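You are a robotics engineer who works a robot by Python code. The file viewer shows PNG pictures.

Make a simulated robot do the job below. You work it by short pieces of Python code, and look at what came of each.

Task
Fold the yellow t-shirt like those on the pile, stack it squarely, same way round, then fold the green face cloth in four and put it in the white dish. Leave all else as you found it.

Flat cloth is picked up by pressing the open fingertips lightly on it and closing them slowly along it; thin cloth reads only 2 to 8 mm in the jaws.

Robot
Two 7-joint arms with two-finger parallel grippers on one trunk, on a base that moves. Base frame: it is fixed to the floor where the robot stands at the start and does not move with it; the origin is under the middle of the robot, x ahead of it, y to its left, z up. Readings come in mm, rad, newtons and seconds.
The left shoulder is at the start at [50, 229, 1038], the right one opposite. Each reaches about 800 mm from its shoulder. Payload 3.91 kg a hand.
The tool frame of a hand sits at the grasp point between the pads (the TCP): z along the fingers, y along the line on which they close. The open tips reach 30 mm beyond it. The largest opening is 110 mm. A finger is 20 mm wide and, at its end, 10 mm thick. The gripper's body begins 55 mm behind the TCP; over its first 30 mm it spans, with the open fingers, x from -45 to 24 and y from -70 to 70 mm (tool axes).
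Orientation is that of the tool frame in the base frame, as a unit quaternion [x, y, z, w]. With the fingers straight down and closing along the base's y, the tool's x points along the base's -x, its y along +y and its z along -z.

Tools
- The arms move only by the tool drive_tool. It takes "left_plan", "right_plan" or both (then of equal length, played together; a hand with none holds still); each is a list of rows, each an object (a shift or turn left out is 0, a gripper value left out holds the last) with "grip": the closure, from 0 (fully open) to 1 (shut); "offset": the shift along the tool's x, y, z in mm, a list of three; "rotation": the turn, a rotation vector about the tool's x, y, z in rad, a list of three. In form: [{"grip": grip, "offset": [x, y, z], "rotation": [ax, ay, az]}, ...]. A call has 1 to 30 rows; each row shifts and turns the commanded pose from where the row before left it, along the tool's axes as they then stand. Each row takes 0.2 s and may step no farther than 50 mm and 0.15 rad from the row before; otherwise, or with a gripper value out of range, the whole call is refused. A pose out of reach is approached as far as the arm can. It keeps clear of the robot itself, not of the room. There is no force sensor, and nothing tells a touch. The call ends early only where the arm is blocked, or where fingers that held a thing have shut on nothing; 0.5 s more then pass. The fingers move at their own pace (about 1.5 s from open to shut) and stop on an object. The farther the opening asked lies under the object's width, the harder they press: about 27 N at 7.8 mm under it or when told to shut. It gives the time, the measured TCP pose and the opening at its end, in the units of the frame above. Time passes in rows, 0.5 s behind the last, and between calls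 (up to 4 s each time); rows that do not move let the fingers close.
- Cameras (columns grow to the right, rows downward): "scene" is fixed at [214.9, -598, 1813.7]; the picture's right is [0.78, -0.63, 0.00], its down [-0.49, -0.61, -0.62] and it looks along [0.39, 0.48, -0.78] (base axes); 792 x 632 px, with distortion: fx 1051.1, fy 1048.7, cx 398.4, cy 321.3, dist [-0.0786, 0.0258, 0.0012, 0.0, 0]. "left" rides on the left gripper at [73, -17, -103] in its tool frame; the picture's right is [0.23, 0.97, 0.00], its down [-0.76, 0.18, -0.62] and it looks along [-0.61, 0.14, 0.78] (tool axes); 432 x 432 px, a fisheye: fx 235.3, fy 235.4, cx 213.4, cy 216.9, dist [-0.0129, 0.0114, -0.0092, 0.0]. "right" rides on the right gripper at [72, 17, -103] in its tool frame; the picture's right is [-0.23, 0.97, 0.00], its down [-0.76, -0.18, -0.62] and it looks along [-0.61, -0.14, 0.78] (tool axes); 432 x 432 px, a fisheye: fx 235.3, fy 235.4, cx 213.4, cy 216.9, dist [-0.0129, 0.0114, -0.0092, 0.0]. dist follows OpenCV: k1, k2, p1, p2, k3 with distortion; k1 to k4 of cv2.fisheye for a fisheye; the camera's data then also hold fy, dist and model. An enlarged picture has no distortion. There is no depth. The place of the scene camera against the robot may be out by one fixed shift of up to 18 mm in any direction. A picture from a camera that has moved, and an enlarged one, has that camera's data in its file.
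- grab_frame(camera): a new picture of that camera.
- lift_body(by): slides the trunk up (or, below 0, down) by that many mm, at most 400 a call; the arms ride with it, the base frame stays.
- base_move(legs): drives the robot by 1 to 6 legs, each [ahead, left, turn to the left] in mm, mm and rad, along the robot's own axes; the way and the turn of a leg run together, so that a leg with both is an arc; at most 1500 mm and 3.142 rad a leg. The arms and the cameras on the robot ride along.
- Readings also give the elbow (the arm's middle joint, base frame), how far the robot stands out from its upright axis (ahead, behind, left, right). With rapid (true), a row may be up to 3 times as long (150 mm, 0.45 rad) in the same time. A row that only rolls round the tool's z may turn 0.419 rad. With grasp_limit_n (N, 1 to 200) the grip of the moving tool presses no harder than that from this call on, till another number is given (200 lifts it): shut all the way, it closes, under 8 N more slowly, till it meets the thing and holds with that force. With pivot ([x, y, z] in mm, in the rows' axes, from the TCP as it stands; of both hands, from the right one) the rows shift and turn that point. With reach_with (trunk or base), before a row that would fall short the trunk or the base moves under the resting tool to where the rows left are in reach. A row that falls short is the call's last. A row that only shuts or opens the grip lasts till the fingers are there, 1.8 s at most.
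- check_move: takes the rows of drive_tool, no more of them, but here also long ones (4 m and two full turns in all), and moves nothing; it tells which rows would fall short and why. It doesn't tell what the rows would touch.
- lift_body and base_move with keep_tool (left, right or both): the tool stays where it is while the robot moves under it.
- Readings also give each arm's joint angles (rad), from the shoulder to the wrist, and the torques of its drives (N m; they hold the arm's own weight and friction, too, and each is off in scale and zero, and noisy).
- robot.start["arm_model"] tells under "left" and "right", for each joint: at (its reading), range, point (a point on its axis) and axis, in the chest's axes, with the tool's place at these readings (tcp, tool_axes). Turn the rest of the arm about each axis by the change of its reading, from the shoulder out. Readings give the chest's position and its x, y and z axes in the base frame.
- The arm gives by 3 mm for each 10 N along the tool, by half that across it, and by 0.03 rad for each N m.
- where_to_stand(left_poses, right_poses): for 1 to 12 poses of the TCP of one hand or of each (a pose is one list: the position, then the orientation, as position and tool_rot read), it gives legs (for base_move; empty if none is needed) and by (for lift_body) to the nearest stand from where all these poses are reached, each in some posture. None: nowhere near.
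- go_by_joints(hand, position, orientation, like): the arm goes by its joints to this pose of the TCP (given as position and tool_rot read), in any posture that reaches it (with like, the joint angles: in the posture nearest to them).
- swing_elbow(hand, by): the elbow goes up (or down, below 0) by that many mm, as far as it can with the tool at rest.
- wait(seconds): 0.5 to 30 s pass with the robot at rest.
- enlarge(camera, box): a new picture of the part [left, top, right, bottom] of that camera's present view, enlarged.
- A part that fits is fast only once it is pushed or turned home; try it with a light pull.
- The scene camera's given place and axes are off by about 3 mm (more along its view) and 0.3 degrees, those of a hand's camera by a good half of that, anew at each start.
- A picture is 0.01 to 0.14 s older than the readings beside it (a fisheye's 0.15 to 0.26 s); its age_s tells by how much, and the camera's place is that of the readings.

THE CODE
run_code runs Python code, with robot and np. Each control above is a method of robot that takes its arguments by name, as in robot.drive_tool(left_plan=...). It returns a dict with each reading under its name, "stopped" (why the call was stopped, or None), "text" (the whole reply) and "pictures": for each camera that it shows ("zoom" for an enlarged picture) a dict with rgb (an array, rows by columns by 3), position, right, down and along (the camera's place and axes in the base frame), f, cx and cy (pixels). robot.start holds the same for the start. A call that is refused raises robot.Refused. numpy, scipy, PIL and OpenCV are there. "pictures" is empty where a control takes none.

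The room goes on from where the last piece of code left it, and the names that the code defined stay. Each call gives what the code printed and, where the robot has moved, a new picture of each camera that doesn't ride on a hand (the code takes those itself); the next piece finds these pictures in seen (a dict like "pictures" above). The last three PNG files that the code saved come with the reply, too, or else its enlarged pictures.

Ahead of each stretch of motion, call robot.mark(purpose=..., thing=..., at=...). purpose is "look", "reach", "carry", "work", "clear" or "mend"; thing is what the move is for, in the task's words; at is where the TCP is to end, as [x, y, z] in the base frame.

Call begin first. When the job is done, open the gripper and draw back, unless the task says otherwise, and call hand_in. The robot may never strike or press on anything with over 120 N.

Request:
begin()

```text
The code runs in /workdir/runs/start0.
t: 0.0
left_position: [517.9, 235.3, 952.7]
left_tool_rot: [0.003, 1.0, -0.002, -0.002]
left_width: 109.9
left_joint angles: [1.824, 0.733, -1.623, 1.468, 1.751, -1.707, 0.737]
left_joint torques: [19.05, -1.0, 4.21, -0.68, -0.09, 0.07, -0.04]
left_elbow: [286.0, 422.1, 1099.0]
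right_position: [467.2, -118.7, 983.5]
right_tool_rot: [0.0, 1.0, -0.001, 0.0]
right_width: 109.9
right_joint angles: [1.908, 0.541, -1.602, 1.607, -1.276, 1.702, -2.059]
right_joint torques: [13.13, 0.97, 6.79, -2.02, 0.15, 0.13, 0.05]
right_elbow: [311.0, -371.0, 1128.9]
trunk travel left (down, up): [-258.0, 245.0]
robot x, y, heading: [3.6, 3.0, 0.0]
stands out: [560.0, 300.0, 480.0, 430.0]
chest position: [-0.1, -0.1, 1038.4]
chest axes: [[1.0, 0.0, 0.0], [0.0, 1.0, 0.0], [0.0, 0.0, 1.0]]
at 0 s; pictures: scene
```

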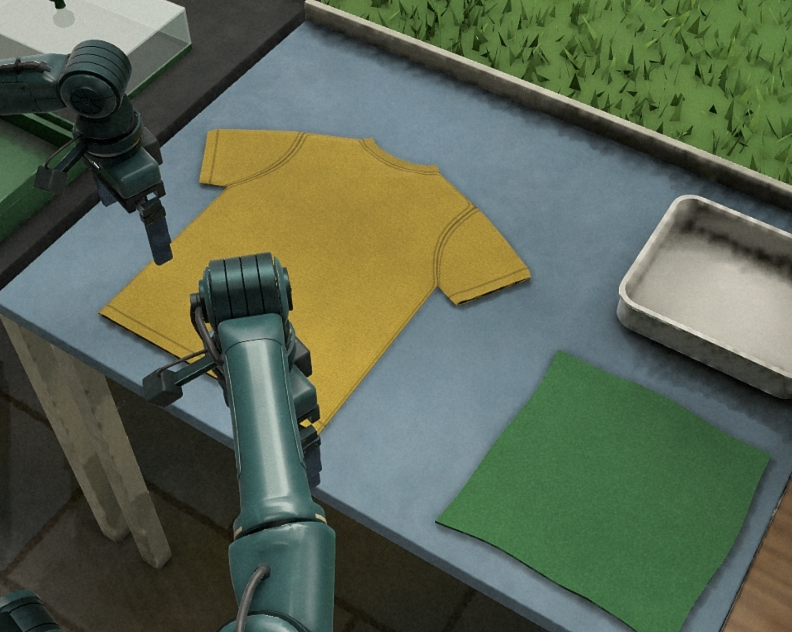

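```python
import cv2, json
from PIL import Image
print(robot.start.keys())
print({k:v for k,v in robot.start.items() if k not in ('pictures','text')})
sc=robot.start['pictures']['scene']
print({k:v for k,v in sc.items() if k!='rgb'})
L=robot.grab_frame(camera='left'); R=robot.grab_frame(camera='right')
pl=L['pictures']['left']; pr=R['pictures']['right']
print({k:v for k,v in pl.items() if k!='rgb'})
Image.fromarray(pl['rgb']).resize((864,864),Image.LANCZOS).save('l0.png')
Image.fromarray(pr['rgb']).resize((864,864),Image.LANCZOS).save('r0.png')
```

```text
dict_keys(['stopped', 'text', 't', 'left_position', 'left_tool_rot', 'left_width', 'left_joint angles', 'left_joint torques', 'left_elbow', 'right_position', 'right_tool_rot', 'right_width', 'right_joint angles', 'right_joint torques', 'right_elbow', 'trunk travel left (down, up)', 'robot x, y, heading', 'stands out', 'chest position', 'chest axes', 'pictures', 'arm_model'])
{'stopped': None, 't': 0.0, 'left_position': [517.9, 235.3, 952.7], 'left_tool_rot': [0.003, 1.0, -0.002, -0.002], 'left_width': 109.9, 'left_joint angles': [1.824, 0.733, -1.623, 1.468, 1.751, -1.707, 0.737], 'left_joint torques': [19.05, -1.0, 4.21, -0.68, -0.09, 0.07, -0.04], 'left_elbow': [286.0, 422.1, 1099.0], 'right_position': [467.2, -118.7, 983.5], 'right_tool_rot': [0.0, 1.0, -0.001, 0.0], 'right_width': 109.9, 'right_joint angles': [1.908, 0.541, -1.602, 1.607, -1.276, 1.702, -2.059], 'right_joint torques': [13.13, 0.97, 6.79, -2.02, 0.15, 0.13, 0.05], 'right_elbow': [311.0, -371.0, 1128.9], 'trunk travel left (down, up)': [-258.0, 245.0], 'robot x, y, heading': [3.6, 3.0, 0.0], 'stands out': [560.0, 300.0, 480.0, 430.0], 'chest position': [-0.1, -0.1, 1038.4], 'chest axes': [[1.0, 0.0, 0.0], [0.0, 1.0, 0.0], [0.0, 0.0, 1.0]], 'arm_model':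 {'left': {'at': [1.82457, 0.73339, -1.62333, 1.4673, 1.75091, -1.70746, 0.73618], 'range': [[-1.15192, 2.96706], [-0.40143, 2.56563], [-2.56563, 2.56563], [0.03491, 2.51327], [-2.86234, 2.86234], [-2.00713, 2.00713], [-3.00197, 3.00197]], 'point': [[50.0, 164.6, 0.0], [50.0, 229.0, 0.0], [116.9, 291.2, 17.3], [286.1, 421.7, 60.2], [369.3, 372.3, 76.6], [518.4, 235.8, 104.3], [518.2, 235.7, 49.3]], 'axis': [[0.0, -1.0, 0.0], [-0.251, 0.0, 0.968], [-0.7192, -0.6693, -0.1865], [0.2166, 0.039, -0.9755], [-0.7309, 0.6689, -0.1355], [-0.6755, -0.7373, 0.0042], [0.0033, 0.0026, 1.0]], 'slides': [False, False, False, False, False, False, False], 'tcp': [517.7, 235.3, -85.7], 'tool_axes': [[-1.0, 0.0055, 0.0033], [0.0055, 1.0, -0.0027], [-0.0033, -0.0026, -1.0]]}, 'right': {'at': [1.90764, 0.54018, -1.60308, 1.60727, -1.27671, 1.70135, -2.05949], 'range': [[-1.15192, 2.96706], [-0.40143, 2.56563], [-2.56563, 2.56563], [0.03491, 2.51327], [-2.86234, 2.86234], [-2.00713, 2.00713], [-3.00197, 3.00197]], 'point': [[50.0, -164.6, 0.0], [50.0, -229.0, 0.0], [125.3, -276.8, 26.4], [310.8, -371.3, 90.7], [372.1, -296.9, 108.8], [467.2, -118.4, 135.1], [467.2, -118.4, 80.1]], 'axis': [[0.0, -1.0, 0.0], [0.3305, 0.0, -0.9438], [0.8094, -0.5143, 0.2834], [-0.3147, 0.0277, 0.9488], [0.466, 0.8753, 0.129], [-0.8827, 0.47, -0.0009], [0.0003, -0.0014, -1.0]], 'slides': [False, False, False, False, False, False, False], 'tcp': [467.2, -118.6, -54.9], 'tool_axes': [[-1.0, 0.0006, -0.0003], [0.0006, 1.0, -0.0014], [0.0003, -0.0014, -1.0]]}}}
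{'position': array([ 214.9, -598. , 1813.7]), 'right': array([ 0.7764, -0.6303,  0.    ]), 'down': array([-0.4947, -0.6094, -0.6196]), 'along': array([ 0.3905,  0.481 , -0.7849]), 'f': 1051.1, 'cx': 398.4, 'cy': 321.3, 'fy': 1048.7, 'dist': array([-0.0786,  0.0258,  0.0012,  0.    ,  0.    ]), 'model': 'radial', 'age_s': 0.098}
{'position': array([ 446.3,  219.5, 1056.3]), 'right': array([-0.2223,  0.975 , -0.0017]), 'down': array([0.7649, 0.1754, 0.6198]), 'along': array([ 0.6046,  0.1366, -0.7847]), 'f': 235.3, 'cx': 213.4, 'cy': 216.9, 'fy': 235.4, 'dist': array([-0.0129,  0.0114, -0.0092,  0.    ]), 'model': 'fisheye', 'age_s': 0.241}
at 0 s; pictures: l0.png, r0.png
```

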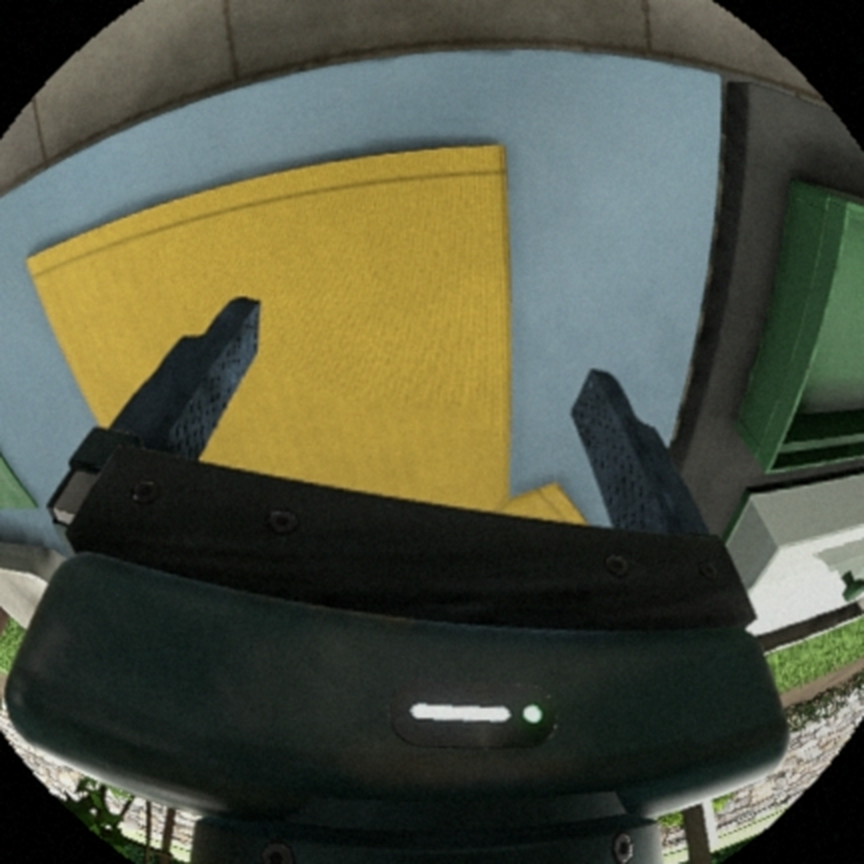

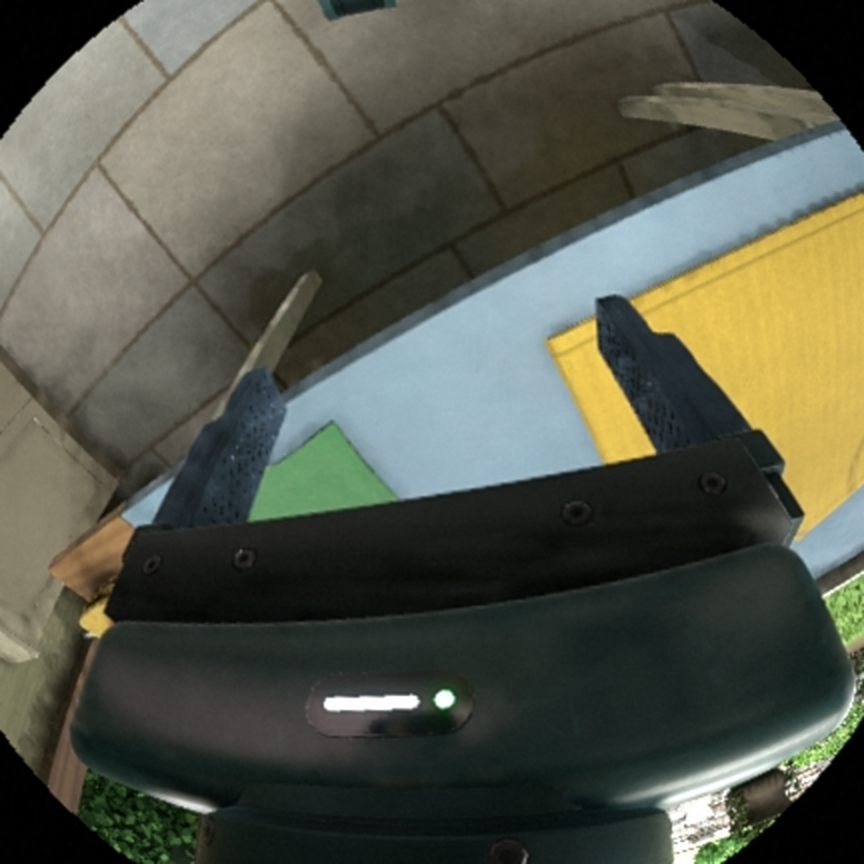

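```python
z=robot.enlarge(camera='right',box=[0,230,110,340])
Image.fromarray(z['pictures']['zoom']['rgb']).save('z1.png')
print({k:v for k,v in z['pictures']['zoom'].items() if k!='rgb'})
z2=robot.enlarge(camera='scene',box=[60,100,560,460])
Image.fromarray(z2['pictures']['zoom']['rgb']).save('z2.png')
z3=robot.enlarge(camera='scene',box=[400,180,792,632])
Image.fromarray(z3['pictures']['zoom']['rgb']).save('z3.png')
print({k:v for k,v in z2['pictures']['zoom'].items() if k!='rgb'}, z2['pictures']['zoom']['rgb'].shape)
```

```text
{'position': array([ 393.7, -102.4, 1086.8]), 'right': array([ 0.2274,  0.9738, -0.0013]), 'down': array([ 0.7618, -0.1771,  0.6232]), 'along': array([ 0.6067, -0.1427, -0.7821]), 'f': 401.0, 'cx': 621.0, 'cy': 24.6, 'age_s': 0.208}
{'position': array([ 214.9, -598. , 1813.7]), 'right': array([ 0.7764, -0.6303,  0.    ]), 'down': array([-0.4947, -0.6094, -0.6196]), 'along': array([ 0.3905,  0.481 , -0.7849]), 'f': 1648.4, 'cx': 537.1, 'cy': 382.3, 'age_s': 0.098} (632, 792, 3)
at 0 s; pictures: z1.png, z2.png, z3.png
```

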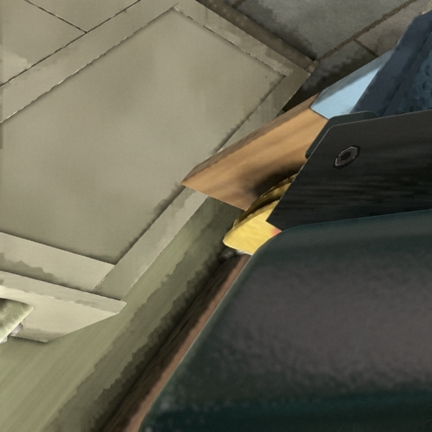

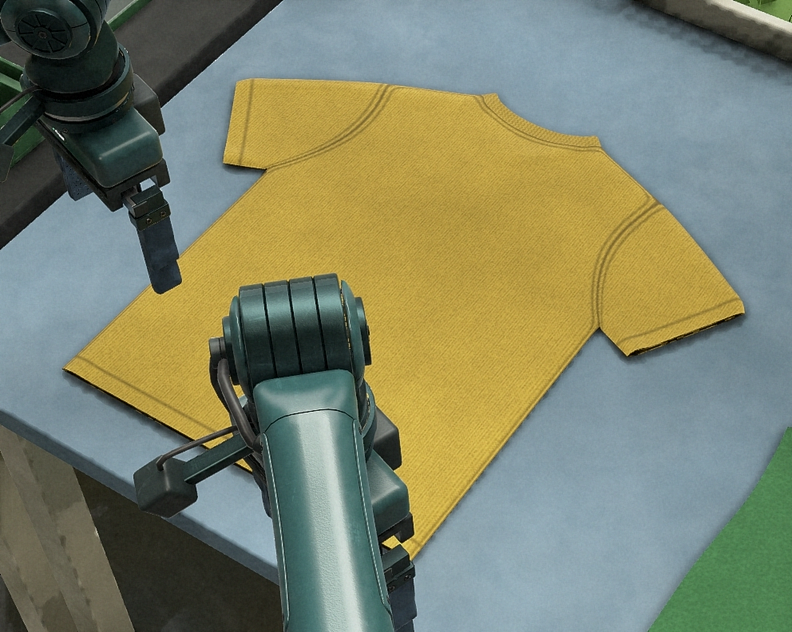

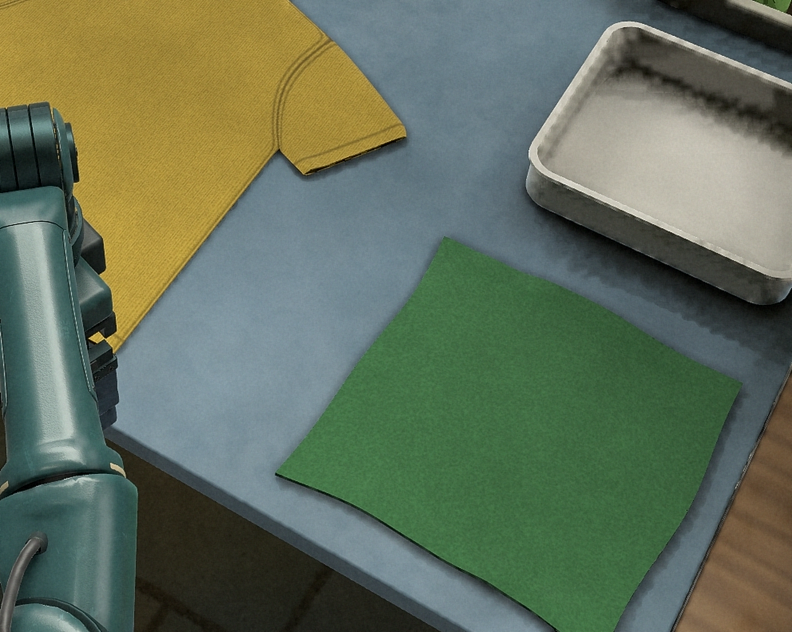

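```python
from scipy.spatial.transform import Rotation as Rot
def ray(cam,u,v):
    K=np.array([[cam['f'],0,cam['cx']],[0,cam.get('fy',cam['f']),cam['cy']],[0,0,1.]])
    p=np.array([[[u,v]]],float)
    m=cam.get('model')
    if m=='fisheye':
        xd=(u-cam['cx'])/cam['f']; yd=(v-cam['cy'])/cam['fy']; td=np.hypot(xd,yd); k=cam['dist']; t=td
        for _ in range(20):
            f=t*(1+k[0]*t**2+k[1]*t**4+k[2]*t**6+k[3]*t**8)-td
            df=1+3*k[0]*t**2+5*k[1]*t**4+7*k[2]*t**6+9*k[3]*t**8
            t-=f/df
        s=np.sin(t)/max(td,1e-9); d=np.array([xd*s,yd*s,np.cos(t)])
    elif m=='radial':
        x,y=cv2.undistortPoints(p,K,np.array(cam['dist']))[0,0]; d=np.array([x,y,1.])
    else:
        d=np.array([(u-cam['cx'])/cam['f'],(v-cam['cy'])/cam['f'],1.])
    w=d[0]*np.array(cam['right'])+d[1]*np.array(cam['down'])+d[2]*np.array(cam['along'])
    return np.array(cam['position'],float), w/np.linalg.norm(w)
def onz(cam,u,v,z):
    o,d=ray(cam,u,v); return o+d*(z-o[2])/d[2]
def proj(cam,P):
    P=np.atleast_2d(np.array(P,float))-np.array(cam['position'])
    c=np.stack([P@np.array(cam['right']),P@np.array(cam['down']),P@np.array(cam['along'])],-1)
    m=cam.get('model'); fy=cam.get('fy',cam['f'])
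    if m=='fisheye':
        r=np.hypot(c[:,0],c[:,1]); t=np.arctan2(r,c[:,2]); k=cam['dist']
        td=t*(1+k[0]*t**2+k[1]*t**4+k[2]*t**6+k[3]*t**8); s=td/np.maximum(r,1e-9)
        x=c[:,0]*s; y=c[:,1]*s
        bad=t>1.35; x[bad]=1e3
    else:
        x=c[:,0]/c[:,2]; y=c[:,1]/c[:,2]
        if m=='radial':
            k1,k2,p1,p2,k3=cam['dist']; r2=x*x+y*y; q=1+k1*r2+k2*r2**2+k3*r2**3
            x,y=x*q+2*p1*x*y+p2*(r2+2*x*x), y*q+p1*(r2+2*y*y)+2*p2*x*y
    return np.stack([cam['f']*x+cam['cx'],fy*y+cam['cy']],-1)
def tri(obs):
    A=np.zeros((3,3)); b=np.zeros(3); rs=[]
    for cam,u,v in obs:
        o,d=ray(cam,u,v); M=np.eye(3)-np.outer(d,d); A+=M; b+=M@o; rs.append((o,M))
    p=np.linalg.solve(A,b); return p,[round(float(np.linalg.norm(M@(p-o))),1) for o,M in rs]
from PIL import ImageDraw
def ortho(cam,z,x0,x1,y0,y1,s=1.0,grid=50,name=None,pts=None):
    # top view: up = +x, left = +y
    H=int((x1-x0)*s); W=int((y1-y0)*s)
    xs=x1-(np.arange(H)+.5)/s; ys=y1-(np.arange(W)+.5)/s
    X,Y=np.meshgrid(xs,ys,indexing='ij')
    uv=proj(cam,np.stack([X.ravel(),Y.ravel(),np.full(X.size,z)],-1)).reshape(H,W,2).astype(np.float32)
    im=cv2.remap(cam['rgb'],uv[...,0],uv[...,1],cv2.INTER_CUBIC)
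    if name:
        I=Image.fromarray(im); d=ImageDraw.Draw(I,'RGBA')
        if grid:
            for x in range(int(np.ceil(x0/grid)*grid),int(x1)+1,grid):
                d.line([(0,(x1-x)*s),(W,(x1-x)*s)],fill=(255,255,255,70)); d.text((2,(x1-x)*s),str(x),fill=(255,0,0,255))
            for y in range(int(np.ceil(y0/grid)*grid),int(y1)+1,grid):
                d.line([((y1-y)*s,0),((y1-y)*s,H)],fill=(255,255,255,70)); d.text(((y1-y)*s+2,2),str(y),fill=(255,0,0,255))
        for p in (pts or []):
            u=(y1-p[1])*s; v=(x1-p[0])*s; d.ellipse([u-3,v-3,u+3,v+3],outline=(255,0,255,255))
        I.save(name)
    return im
Z2=z2['pictures']['zoom']; Z3=z3['pictures']['zoom']
print('hemL',tri([(Z2,64,369),(pl,503/2-.25,146/2-.25)]))
print('hemR',tri([(pl,27/2-.25,260/2-.25),(pr,547/2-.25,341/2-.25)]))
print('green near-left',tri([(Z3,276,474),(pr,332/2-.25,421/2-.25)]))
print('sleeveL',tri([(Z2,223,162),(pl,557/2-.25,483/2-.25)]))
print('tablecornerL',tri([(sc,-8,300),(pl,720/2,75/2)]))
```

```text
hemL (array([443.16370765, 261.02126007, 806.49021513]), [6.9, 6.9])
hemR (array([555.97353289, -54.18221388, 795.5684331 ]), [0.8, 0.8])
green near-left (array([ 575.39292774, -218.34355802,  813.05581701]), [2.2, 2.2])
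sleeveL (array([647.52333382, 359.54160991, 826.37845385]), [1.9, 1.9])
tablecornerL (array([347.53376503, 383.4380002 , 782.14048241]), [6.4, 6.4])
at 0 s; pictures: none, as the robot has not moved
```

```python
ortho(sc,797,300,1300,-750,550,s=0.8,grid=100,name='o1.png')
ortho(pl,797,300,900,-300,550,s=1.0,grid=100,name='o2.png')
ortho(pr,797,200,1300,-1200,300,s=0.6,grid=100,name='o3.png');
```

```text
at 0 s; pictures: o1.png, o2.png, o3.png
```

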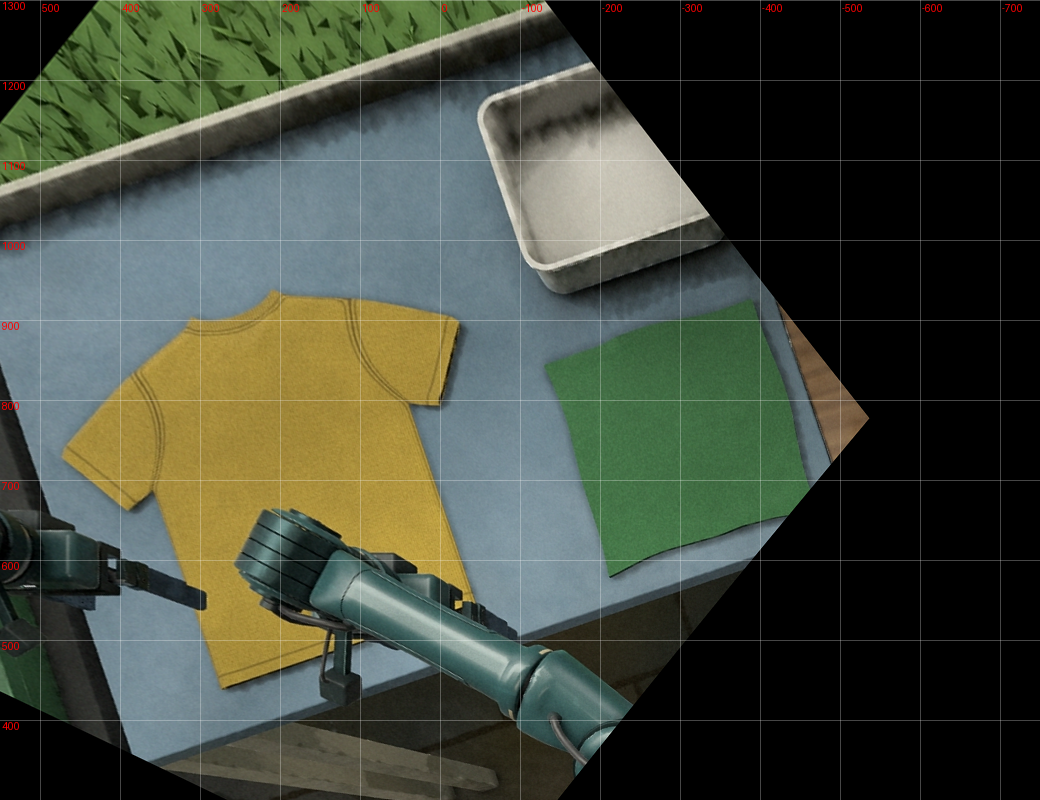

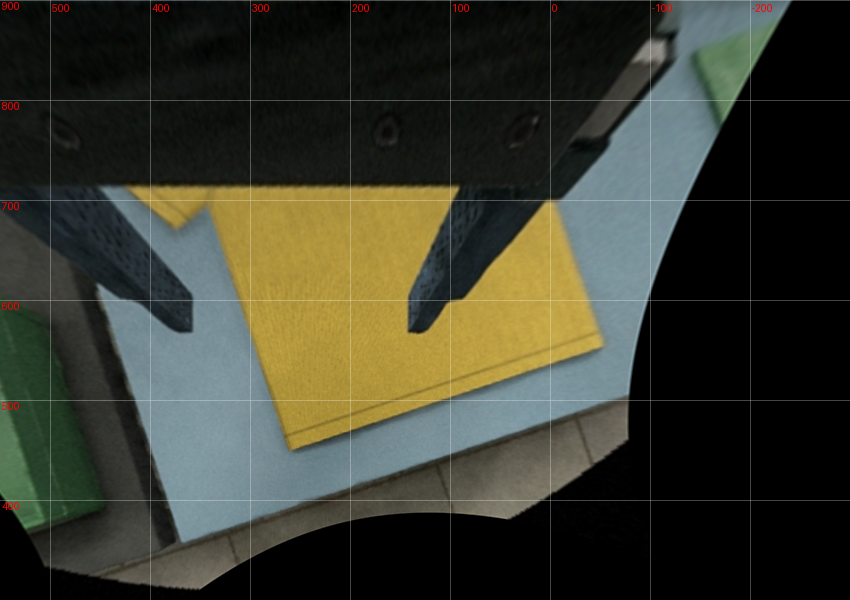

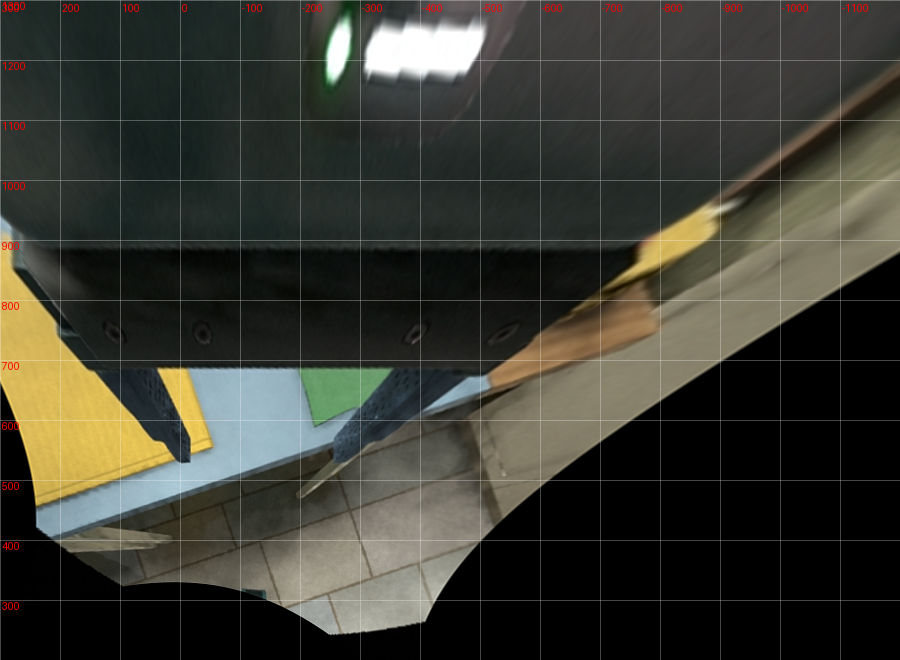

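```python
a=onz(pl,720/2,75/2,797); b=onz(pr,125/2,515/2,797)
print(a,b, np.degrees(np.arctan2(-(a-b)[0],(a-b)[1])))
TH=np.radians(18.6)
U=np.array([np.cos(TH),np.sin(TH),0]); V=np.array([-np.sin(TH),np.cos(TH),0]); ZZ=np.array([0,0,1.])
def T(u,v,z): return U*u+V*v+ZZ*z
def toT(p): p=np.array(p,float); return np.round([p@U,p@V,p[2]],1)
print('edge',toT(a),toT(b))
print('legs',toT(onz(sc,115,540,0)),toT(onz(sc,157,567,0)),toT(onz(pr,312/2,273/2,0)),toT(onz(pr,622/2,105/2,0)))
print('cab foot',toT(onz(pr,120/2,485/2,0)))
for zz in (0,100,200,300,400): print('base?',zz,onz(pr,360/2,17/2,zz),onz(pr,325/2,17/2,zz),onz(pr,395/2,8/2,zz))
z=robot.enlarge(camera='right',box=[100,0,400,200]); Image.fromarray(z['pictures']['zoom']['rgb']).resize((864,864),Image.LANCZOS).save('z1.png')
z=robot.enlarge(camera='scene',box=[0,300,400,632]); Image.fromarray(z['pictures']['zoom']['rgb']).save('z2.png')
def Rdown(yaw,tilt=0,roll=0):
    # fingers down, tool x pointing to -(heading yaw); tilt>0 leans fingertips toward heading
    R0=np.array([[-1,0,0],[0,1,0],[0,0,-1.]])
    return Rot.from_euler('z',yaw).as_matrix()@Rot.from_euler('y',-tilt).as_matrix()@Rot.from_euler('x',roll).as_matrix()@R0
def pose(p,R): return list(map(float,p))+list(map(float,Rot.from_matrix(R).as_quat()))
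print(robot.where_to_stand(left_poses=[pose(T(880,70,825),Rdown(TH))],right_poses=[pose(T(880,-200,825),Rdown(TH)),pose(T(540,-200,825),Rdown(TH))]))
```

```text
[357.2276825  368.71946682 797.        ] [ 655.07887702 -509.95394006  797.        ] 18.7255423393598
edge [456.2 235.5 797. ] [ 458.2 -692.3  797. ]
legs [486.  301.9  -0. ] [486.7 198.1   0. ] [ 502.7 -654.     0. ] [505.7 187.4   0. ]
cab foot [  664.9 -1831.7     0. ]
base? 0 [ 119.57830958 -183.32711863    0.        ] [  94.35165439 -254.30992015    0.        ] [ 119.04032402 -107.6112707     0.        ]
base? 100 [ 144.80113718 -175.88075144  100.        ] [ 121.89566852 -240.3321947   100.        ] [ 144.31265342 -107.13176475  100.        ]
base? 200 [ 170.02396479 -168.43438425  200.        ] [ 149.43968266 -226.35446926  200.        ] [ 169.58498283 -106.65225879  200.        ]
base? 300 [ 195.2467924  -160.98801706  300.        ] [ 176.98369679 -212.37674381  300.        ] [ 194.85731223 -106.17275284  300.        ]
base? 400 [ 220.46962    -153.54164987  400.        ] [ 204.52771092 -198.39901836  400.        ] [ 220.12964164 -105.69324689  400.        ]
{'stopped': None, 'text': 'legs: [[300.0, 0.0, 0.0], [0.0, 0.0, 0.262]]\nby: 0.0', 'legs': [[300.0, 0.0, 0.0], [0.0, 0.0, 0.262]], 'by': 0.0, 'pictures': {}}
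at 0 s; pictures: scene, z1.png, z2.png
```

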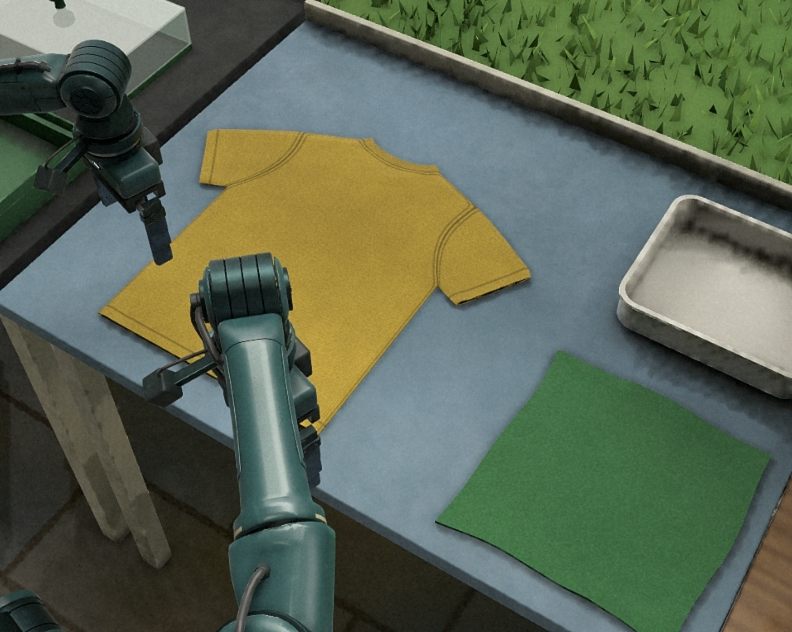

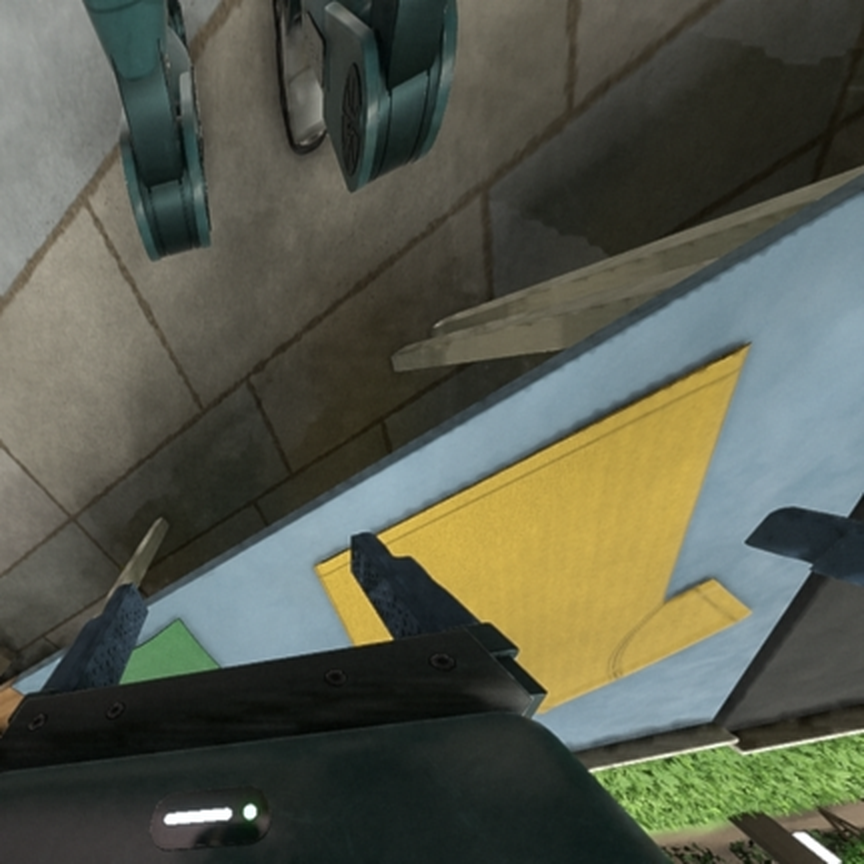

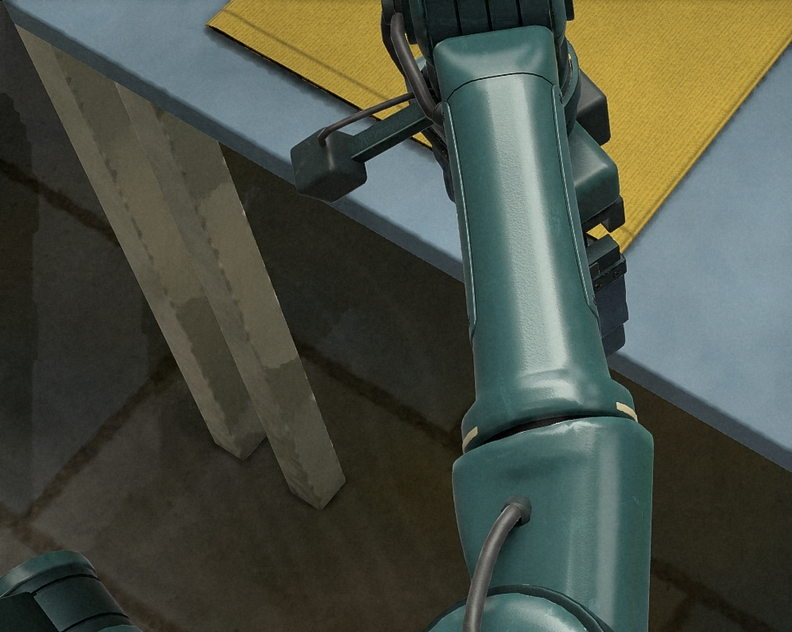

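```python
zr=robot.enlarge(camera='right',box=[100,0,400,200])['pictures']['zoom']
zl=robot.enlarge(camera='left',box=[30,0,330,200])['pictures']['zoom']
print({k:v for k,v in zr.items() if k!='rgb'},zr['rgb'].shape)
print({k:v for k,v in zl.items() if k!='rgb'},zl['rgb'].shape)
def sv(cam,name,k=2):
    im=Image.fromarray(cam['rgb']); im.resize((int(im.width*k),int(im.height*k)),Image.LANCZOS).save(name)
sv(zl,'z1.png')
for zz in (0,100,200,300,400,500,600,700): print(zz,onz(zr,180/2,258/2,zz).round(),onz(zr,355/2,190/2,zz).round(),onz(zr,440/2,140/2,zz).round())
```

```text
{'position': array([ 393.7, -102.4, 1086.8]), 'right': array([ 0.2274,  0.9738, -0.0013]), 'down': array([ 0.7618, -0.1771,  0.6232]), 'along': array([ 0.6067, -0.1427, -0.7821]), 'f': 146.0, 'cx': 118.7, 'cy': 312.9, 'age_s': 0.208} (432, 432, 3)
{'position': array([ 446.3,  219.5, 1056.3]), 'right': array([-0.2223,  0.975 , -0.0017]), 'down': array([0.7649, 0.1754, 0.6198]), 'along': array([ 0.6046,  0.1366, -0.7847]), 'f': 144.5, 'cx': 309.6, 'cy': 309.6, 'age_s': 0.241} (432, 432, 3)
0 [ 118. -179.    0.] [115. 224.   0.] [ 93. 392.   0.]
100 [ 143. -172.  100.] [141. 194. 100.] [121. 346. 100.]
200 [ 169. -165.  200.] [167. 164. 200.] [149. 301. 200.]
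300 [ 194. -158.  300.] [192. 134. 300.] [176. 255. 300.]
400 [ 219. -151.  400.] [218. 104. 400.] [204. 210. 400.]
500 [ 245. -144.  500.] [243.  74. 500.] [232. 164. 500.]
600 [ 270. -137.  600.] [269.  44. 600.] [259. 119. 600.]
700 [ 296. -130.  700.] [295.  14. 700.] [287.  74. 700.]
at 0 s; pictures: z1.png
```

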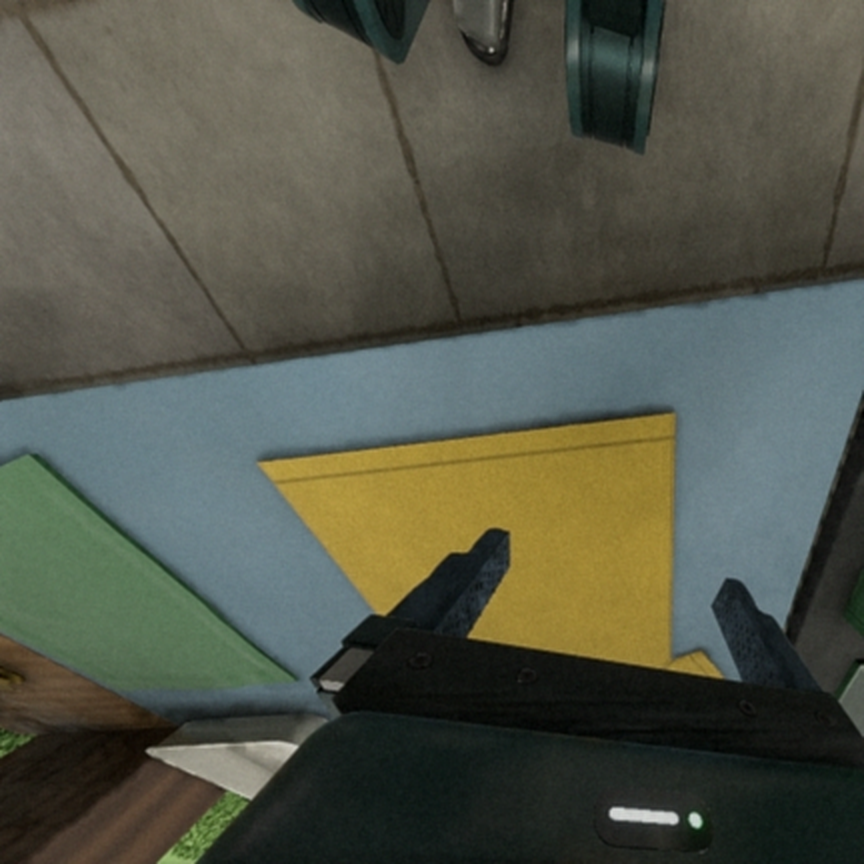

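```python
print('right leg',tri([(zr,150/2,260/2),(zl,400/2,62/2)]))
print('left leg',tri([(zr,355/2,190/2),(zl,575/2,135/2)]))
print('grey',tri([(zr,305/2,152/2),(zl,490/2,62/2)]))
AM=robot.start['arm_model']
def fk(h,q,full=False):
    m=AM[h]; R=np.eye(3); t=np.zeros(3); pts=[]; axs=[]
    for i in range(7):
        a=np.array(m['axis'][i]); a=a/np.linalg.norm(a); p=np.array(m['point'][i])
        pts.append(R@p+t); axs.append(R@a)
        Ri=Rot.from_rotvec(a*(q[i]-m['at'][i])).as_matrix()
        t=R@(p-Ri@p)+t; R=R@Ri
    P=R@np.array(m['tcp'])+t; A=R@np.array(m['tool_axes']).T
    return (P,A,np.array(pts),np.array(axs)) if full else (P,A)
def ik(h,P,R,q0,it=150):
    q=np.array(q0,float); rg=np.array(AM[h]['range']); lo=rg[:,0]+.04; hi=rg[:,1]-.04
    for k in range(it):
        p,A,pts,axs=fk(h,q,True)
        e=np.r_[(P-p),300*Rot.from_matrix(R@A.T).as_rotvec()]
        if np.linalg.norm(e)<0.3: break
        J=np.vstack([np.cross(axs,p-pts).T,300*axs.T])
        dq=J.T@np.linalg.solve(J@J.T+400*np.eye(6),e)
        n=np.abs(dq).max()
        if n>.15: dq*=.15/n
        q=np.clip(q+dq,lo,hi)
    return q,np.linalg.norm(e)
def tochest(P,R,ru,rv,head,cz=1038.4):
    Rb=Rot.from_euler('z',head).as_matrix(); o=T(ru,rv,cz)
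    return Rb.T@(P-o),Rb.T@R
TH=np.radians(18.7)
U=np.array([np.cos(TH),np.sin(TH),0]); V=np.array([-np.sin(TH),np.cos(TH),0])
for ru in (200,230,260):
  for nm,h,P,R in [('Lfar','left',T(885,75,825),Rdown(TH,.0)),('Lfar t','left',T(885,75,825),Rdown(TH,.3)),('Lfar2 t','left',T(885,-30,825),Rdown(TH,.3)),('Rnear','right',T(540,80,825),Rdown(TH,0)),('Rnear y','right',T(540,80,825),Rdown(TH+.5,0))]:
    q,e=ik(h,*tochest(P,R,ru,-67,TH),AM[h]['at']); print(ru,nm,q.round(2),round(e,1))
```

```text
right leg (array([ 122.0327316 , -232.81201025,  108.85861819]), [11.4, 11.4])
left leg (array([213.25225629, 107.21300288, 389.88100732]), [1.9, 1.9])
grey (array([201.2608339 ,  26.01467434, 455.15349676]), [10.2, 10.2])
200 Lfar [ 1.55 -0.03 -1.69  0.22  1.68 -1.48  0.25] 25.7
200 Lfar t [ 1.55  0.2  -1.68  0.71  1.49 -1.22  0.54] 0.0
200 Lfar2 t [ 1.53 -0.2  -1.67  0.24  1.52 -1.24  0.47] 0.3
200 Rnear [ 1.68 -0.2  -1.75  1.49 -1.45  1.39 -1.47] 0.0
200 Rnear y [ 1.66 -0.19 -1.72  1.49 -1.47  1.41 -1.97] 0.1
230 Lfar [ 1.54 -0.07 -1.68  0.15  1.67 -1.52  0.22] 0.3
230 Lfar t [ 1.57  0.32 -1.7   0.98  1.45 -1.23  0.7 ] 0.1
230 Lfar2 t [ 1.57  0.03 -1.71  0.75  1.46 -1.25  0.76] 0.1
230 Rnear [ 1.7  -0.21 -1.74  1.58 -1.45  1.37 -1.38] 0.1
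230 Rnear y [ 1.67 -0.2  -1.72  1.58 -1.48  1.4  -1.87] 0.0
260 Lfar [ 1.57  0.22 -1.69  0.75  1.66 -1.49  0.53] 0.1
260 Lfar t [ 1.59  0.42 -1.72  1.19  1.42 -1.24  0.82] 0.0
260 Lfar2 t [ 1.59  0.13 -1.72  1.    1.43 -1.26  0.91] 0.0
260 Rnear [ 1.71 -0.23 -1.74  1.66 -1.45  1.36 -1.28] 0.0
260 Rnear y [ 1.68 -0.22 -1.72  1.66 -1.48  1.39 -1.78] 0.0
at 0 s; pictures: none, as the robot has not moved
```

```python
ST=dict(robot.start)
def upd(r):
    for k,v in r.items():
        if k not in('pictures','text'): ST[k]=v
    return r
def show(r):
    print('stopped',r['stopped'],'t',r.get('t'))
    for h in('left','right'):
        print(h,'T',toT(r[h+'_position']),'w',r[h+'_width'],'q',r[h+'_joint angles'],'elb',toT(r[h+'_elbow']))
    print('base',r['robot x, y, heading'],'chestT',toT(r['chest position']),'out',r['stands out'])
def basepose():
    c=ST['chest position']; ax=np.array(ST['chest axes'][0]); return np.array(c[:2]),np.arctan2(ax[1],ax[0])
def leg_to(ru,rv,head,frm=None):
    p,h=basepose() if frm is None else frm
    d=T(ru,rv,0)[:2]-p; c,s=np.cos(h),np.sin(h); d=np.array([c*d[0]+s*d[1],-s*d[0]+c*d[1]]); th=head-h
    if abs(th)>1e-4:
        Vm=np.array([[np.sin(th),-(1-np.cos(th))],[1-np.cos(th),np.sin(th)]])/th; d=np.linalg.solve(Vm,d)
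    return [float(d[0]),float(d[1]),float(th)]
lg=leg_to(240,-67,TH); print(lg)
robot.mark(purpose='reach',thing='yellow t-shirt',at=[float(x) for x in T(758,168,953)])
r=upd(robot.base_move(legs=[lg])); show(r); print(r['text'])
```

```text
[248.91481944983576, -27.156215134436113, 0.32637657012293964]
stopped None t 2.1
left T [760.5 164.1 952.7] w 109.9 q [1.824, 0.733, -1.623, 1.468, 1.751, -1.707, 0.737] elb [ 529.8  351.7 1098.9]
right T [ 707.6 -189.4  983.6] w 109.9 q [1.908, 0.539, -1.602, 1.607, -1.276, 1.702, -2.059] elb [ 549.4 -441.6 1129.1]
base [249.8, 10.5, 0.319] chestT [ 241.3  -67.9 1038.6] out [560.0, 300.0, 480.0, 430.0]
t: 2.1
left_position: [667.7, 399.3, 952.7]
left_tool_rot: [-0.156, 0.988, -0.002, -0.002]
left_width: 109.9
left_joint angles: [1.824, 0.733, -1.623, 1.468, 1.751, -1.707, 0.737]
left_joint torques: [18.86, -1.0, 4.03, -0.48, -0.1, 0.16, -0.04]
left_elbow: [389.1, 503.0, 1098.9]
right_position: [731.0, 47.5, 983.6]
right_tool_rot: [-0.159, 0.987, -0.001, 0.0]
right_width: 109.9
right_joint angles: [1.908, 0.539, -1.602, 1.607, -1.276, 1.702, -2.059]
right_joint torques: [13.34, 1.24, 6.81, -2.1, 0.14, 0.09, 0.01]
right_elbow: [662.0, -242.1, 1129.1]
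trunk travel left (down, up): [-258.0, 245.0]
robot x, y, heading: [249.8, 10.5, 0.319]
stands out: [560.0, 300.0, 480.0, 430.0]
chest position: [250.3, 13.0, 1038.6]
chest axes: [[0.9492, 0.3147, -0.0002], [-0.3147, 0.9492, 0.0], [0.0001, 0.0001, 1.0]]
at 2 s; pictures: scene
```

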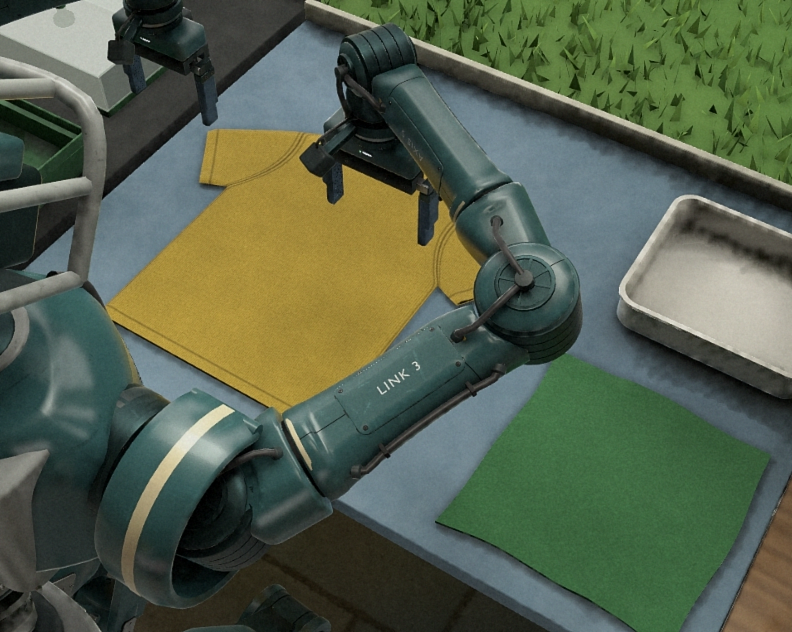

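```python
pl1=robot.grab_frame(camera='left')['pictures']['left']; pr1=robot.grab_frame(camera='right')['pictures']['right']
sc1=seen['scene']
zl1=robot.enlarge(camera='left',box=[60,20,370,300])['pictures']['zoom']
zr1=robot.enlarge(camera='right',box=[60,20,370,300])['pictures']['zoom']
sv(pl1,'l0.png'); sv(pr1,'r0.png'); sv(zr1,'z1.png')
```

```text
at 2 s; pictures: l0.png, r0.png, z1.png
```

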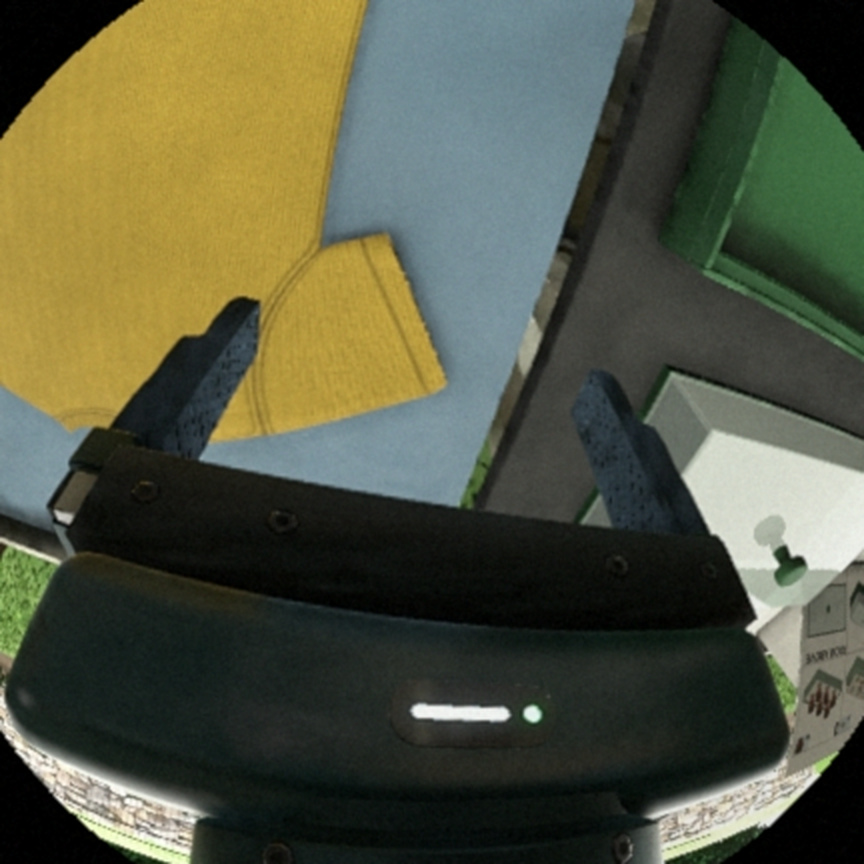

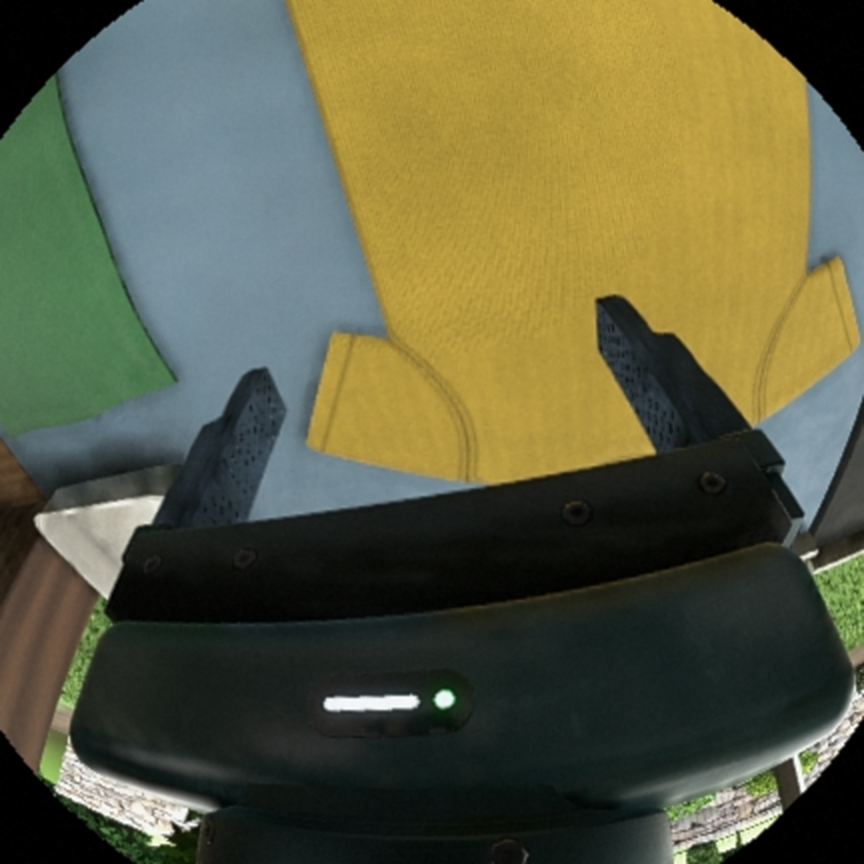

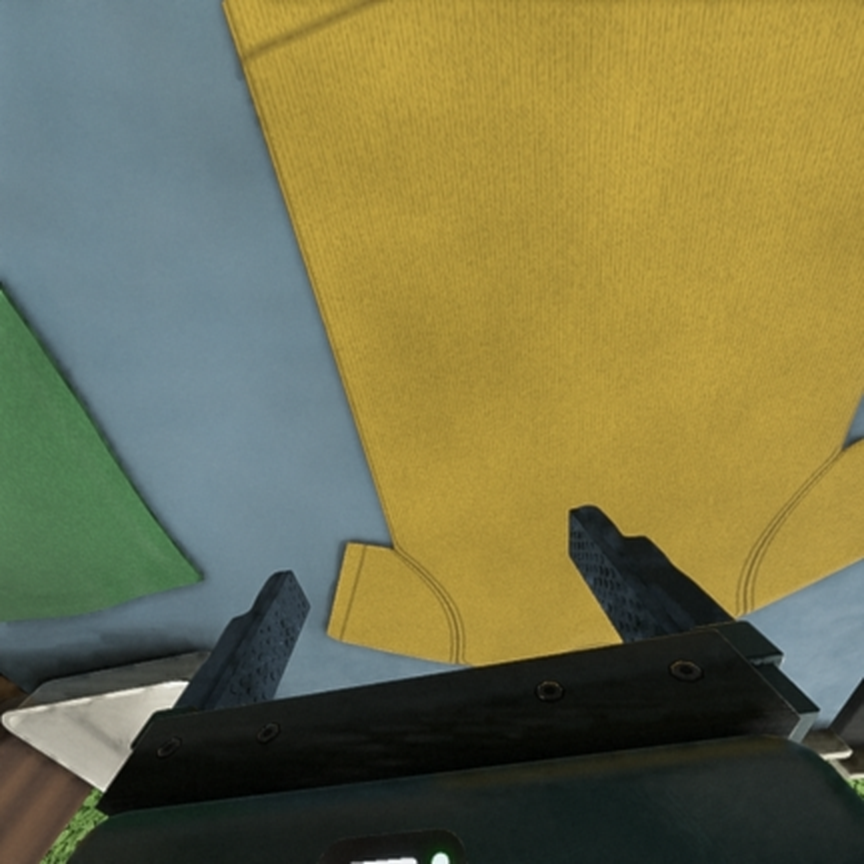

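```python
def h2(c,u,v): return (c,u/2-.25,v/2-.25)
for nm,obs in [('slvL low',[h2(pl1,389,234),h2(pr1,840,256),h2(pl,557,483)]),('slvL top',[h2(pl1,446,386),h2(pr1,860,343)]),('pitL',[h2(pl1,322,247),h2(pr1,808,272)]),
               ('green far-left',[h2(pr1,177,381),h2(zl,297,681)])]:
    p,e=tri(obs); print(nm,toT(p),e)
for nm,obs in [('slvR low',[h2(pr1,332,332),(Z2,626,354)]),('slvR top',[h2(pr1,307,444),(Z2,745,311)]),('pitR',[h2(pr1,389,340),(Z2,598,327)]),('green fl',[h2(pr1,177,381),(Z3,445,237)]),('slvL top',[h2(pl1,446,386),(Z2,238,80)])]:
    p,e=tri(obs); print(nm,toT(p),e)

from scipy.spatial.transform import Slerp
def meas(h): return np.array(ST[h+'_position'],float),Rot.from_quat(ST[h+'_tool_rot']).as_matrix()
CMD={h:meas(h) for h in('left','right')}
def rows_from(h,poses,start=None):
    p0,R0=start or CMD[h]; out=[]
    for p,R,g in poses:
        row={'offset':[float(x) for x in R0.T@(p-p0)],'rotation':[float(x) for x in Rot.from_matrix(R0.T@R).as_rotvec()]}
        if g is not None: row['grip']=float(g)
        out.append(row); p0,R0=p,R
    return out
def seg(p0,R0,p1,R1,n,g=None,ease=False,via=None):
    sl=Slerp([0,1],Rot.from_matrix([R0,R1])); out=[]
    for i in range(1,n+1):
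        s=i/n
        if ease: s=0.55*s+0.45*(0.5-0.5*np.cos(np.pi*s))
        p=p0+(p1-p0)*s if via is None else (1-s)**2*p0+2*s*(1-s)*via+s*s*p1
        out.append((p,sl(s).as_matrix(),g))
    return out
def nrows(p0,R0,p1,R1,step=38,rs=.115):
    return int(max(1,np.ceil(np.linalg.norm(p1-p0)/step),np.ceil(Rot.from_matrix(R0.T@R1).magnitude()/rs)))
def chk(left=None,right=None):
    kw={}
    if left: kw['left_plan']=rows_from('left',left)
    if right: kw['right_plan']=rows_from('right',right)
    for k,v in kw.items(): print(k,len(v),'max step',round(max(np.linalg.norm(r['offset']) for r in v),1),round(max(np.linalg.norm(r['rotation']) for r in v),3))
    r=robot.check_move(**kw); print(r['text']); return r
def go(left=None,right=None,quiet=False,**kw):
    if left: kw['left_plan']=rows_from('left',left)
    if right: kw['right_plan']=rows_from('right',right)
    r=upd(robot.drive_tool(**kw))
    for h,pl_ in(('left',left),('right',right)):
        if pl_:
            CMD[h]=(pl_[-1][0].copy(),pl_[-1][1].copy())
            m=meas(h); print(h,'err',(toT(m[0])-toT(CMD[h][0])).round(1),'rot',round(Rot.from_matrix(m[1].T@CMD[h][1]).magnitude(),3))
    if r['stopped']:
        print('STOPPED',r['text'])
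        for h in CMD: CMD[h]=meas(h)
    if not quiet: show(r)
    return r
def fl(p): return [float(round(x,1)) for x in p]
p0,R0=CMD['right']
p1=T(600,-740,1060); R1=Rdown(TH-0.9,0.15)
n=nrows(p0,R0,p1,R1); plan=seg(p0,R0,p1,R1,n,ease=True,via=T(760,-500,1040))
chk(right=plan)
q=ST['right_joint angles']
for p,R,g in plan: q,e=ik('right',*tochest(p,R,241.3,-67.9,.32),q)
print(q.round(2),e)
```

```text
slvL low [755.2 141.  798.8] [0.6, 0.8, 1.2]
slvL top [845.  195.2 799.8] [0.6, 0.6]
pitL [769.7 105.3 797. ] [0.7, 0.7]
green far-left [ 758.8 -408.4  797.6] [0.4, 0.4]
slvR low [ 742.7 -260.5  817.6] [4.4, 4.4]
slvR top [ 832.2 -316.   813.1] [1.5, 1.5]
pitR [ 757.8 -226.9  815.1] [5.3, 5.3]
green fl [ 751.6 -397.7  808.2] [2.8, 2.8]
slvL top [826.1 191.5 824.4] [4.1, 4.1]
right_plan 15 max step 47.4 0.076
every row is in reach
[ 2.39  1.35 -1.85  1.01 -1.8   1.97 -2.69] 0.29530978443814293
at 2 s; pictures: scene
```

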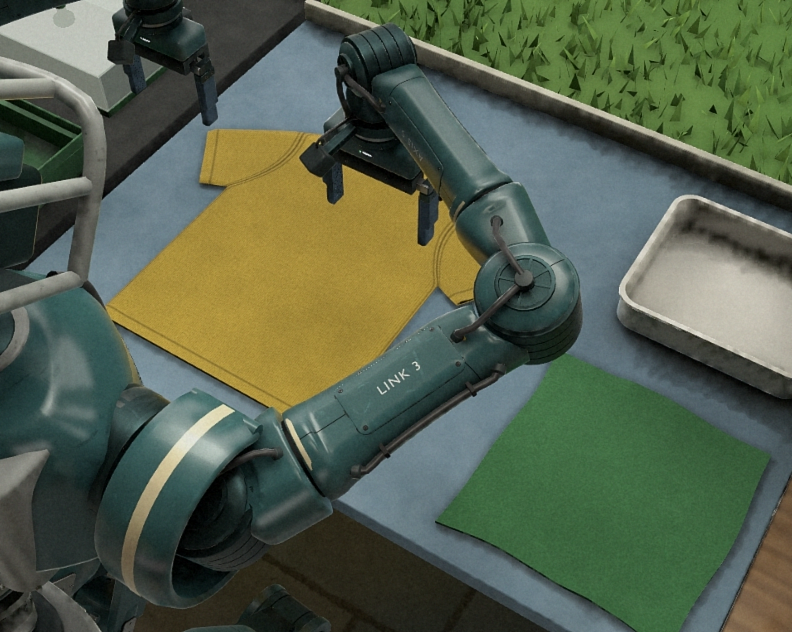

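```python
za=robot.enlarge(camera='right',box=[0,120,150,330])['pictures']['zoom']; sv(za,'z1.png')
za=robot.enlarge(camera='right',box=[0,60,260,400])['pictures']['zoom']; sv(za,'z2.png')
```

```text
at 2 s; pictures: z1.png, z2.png
```

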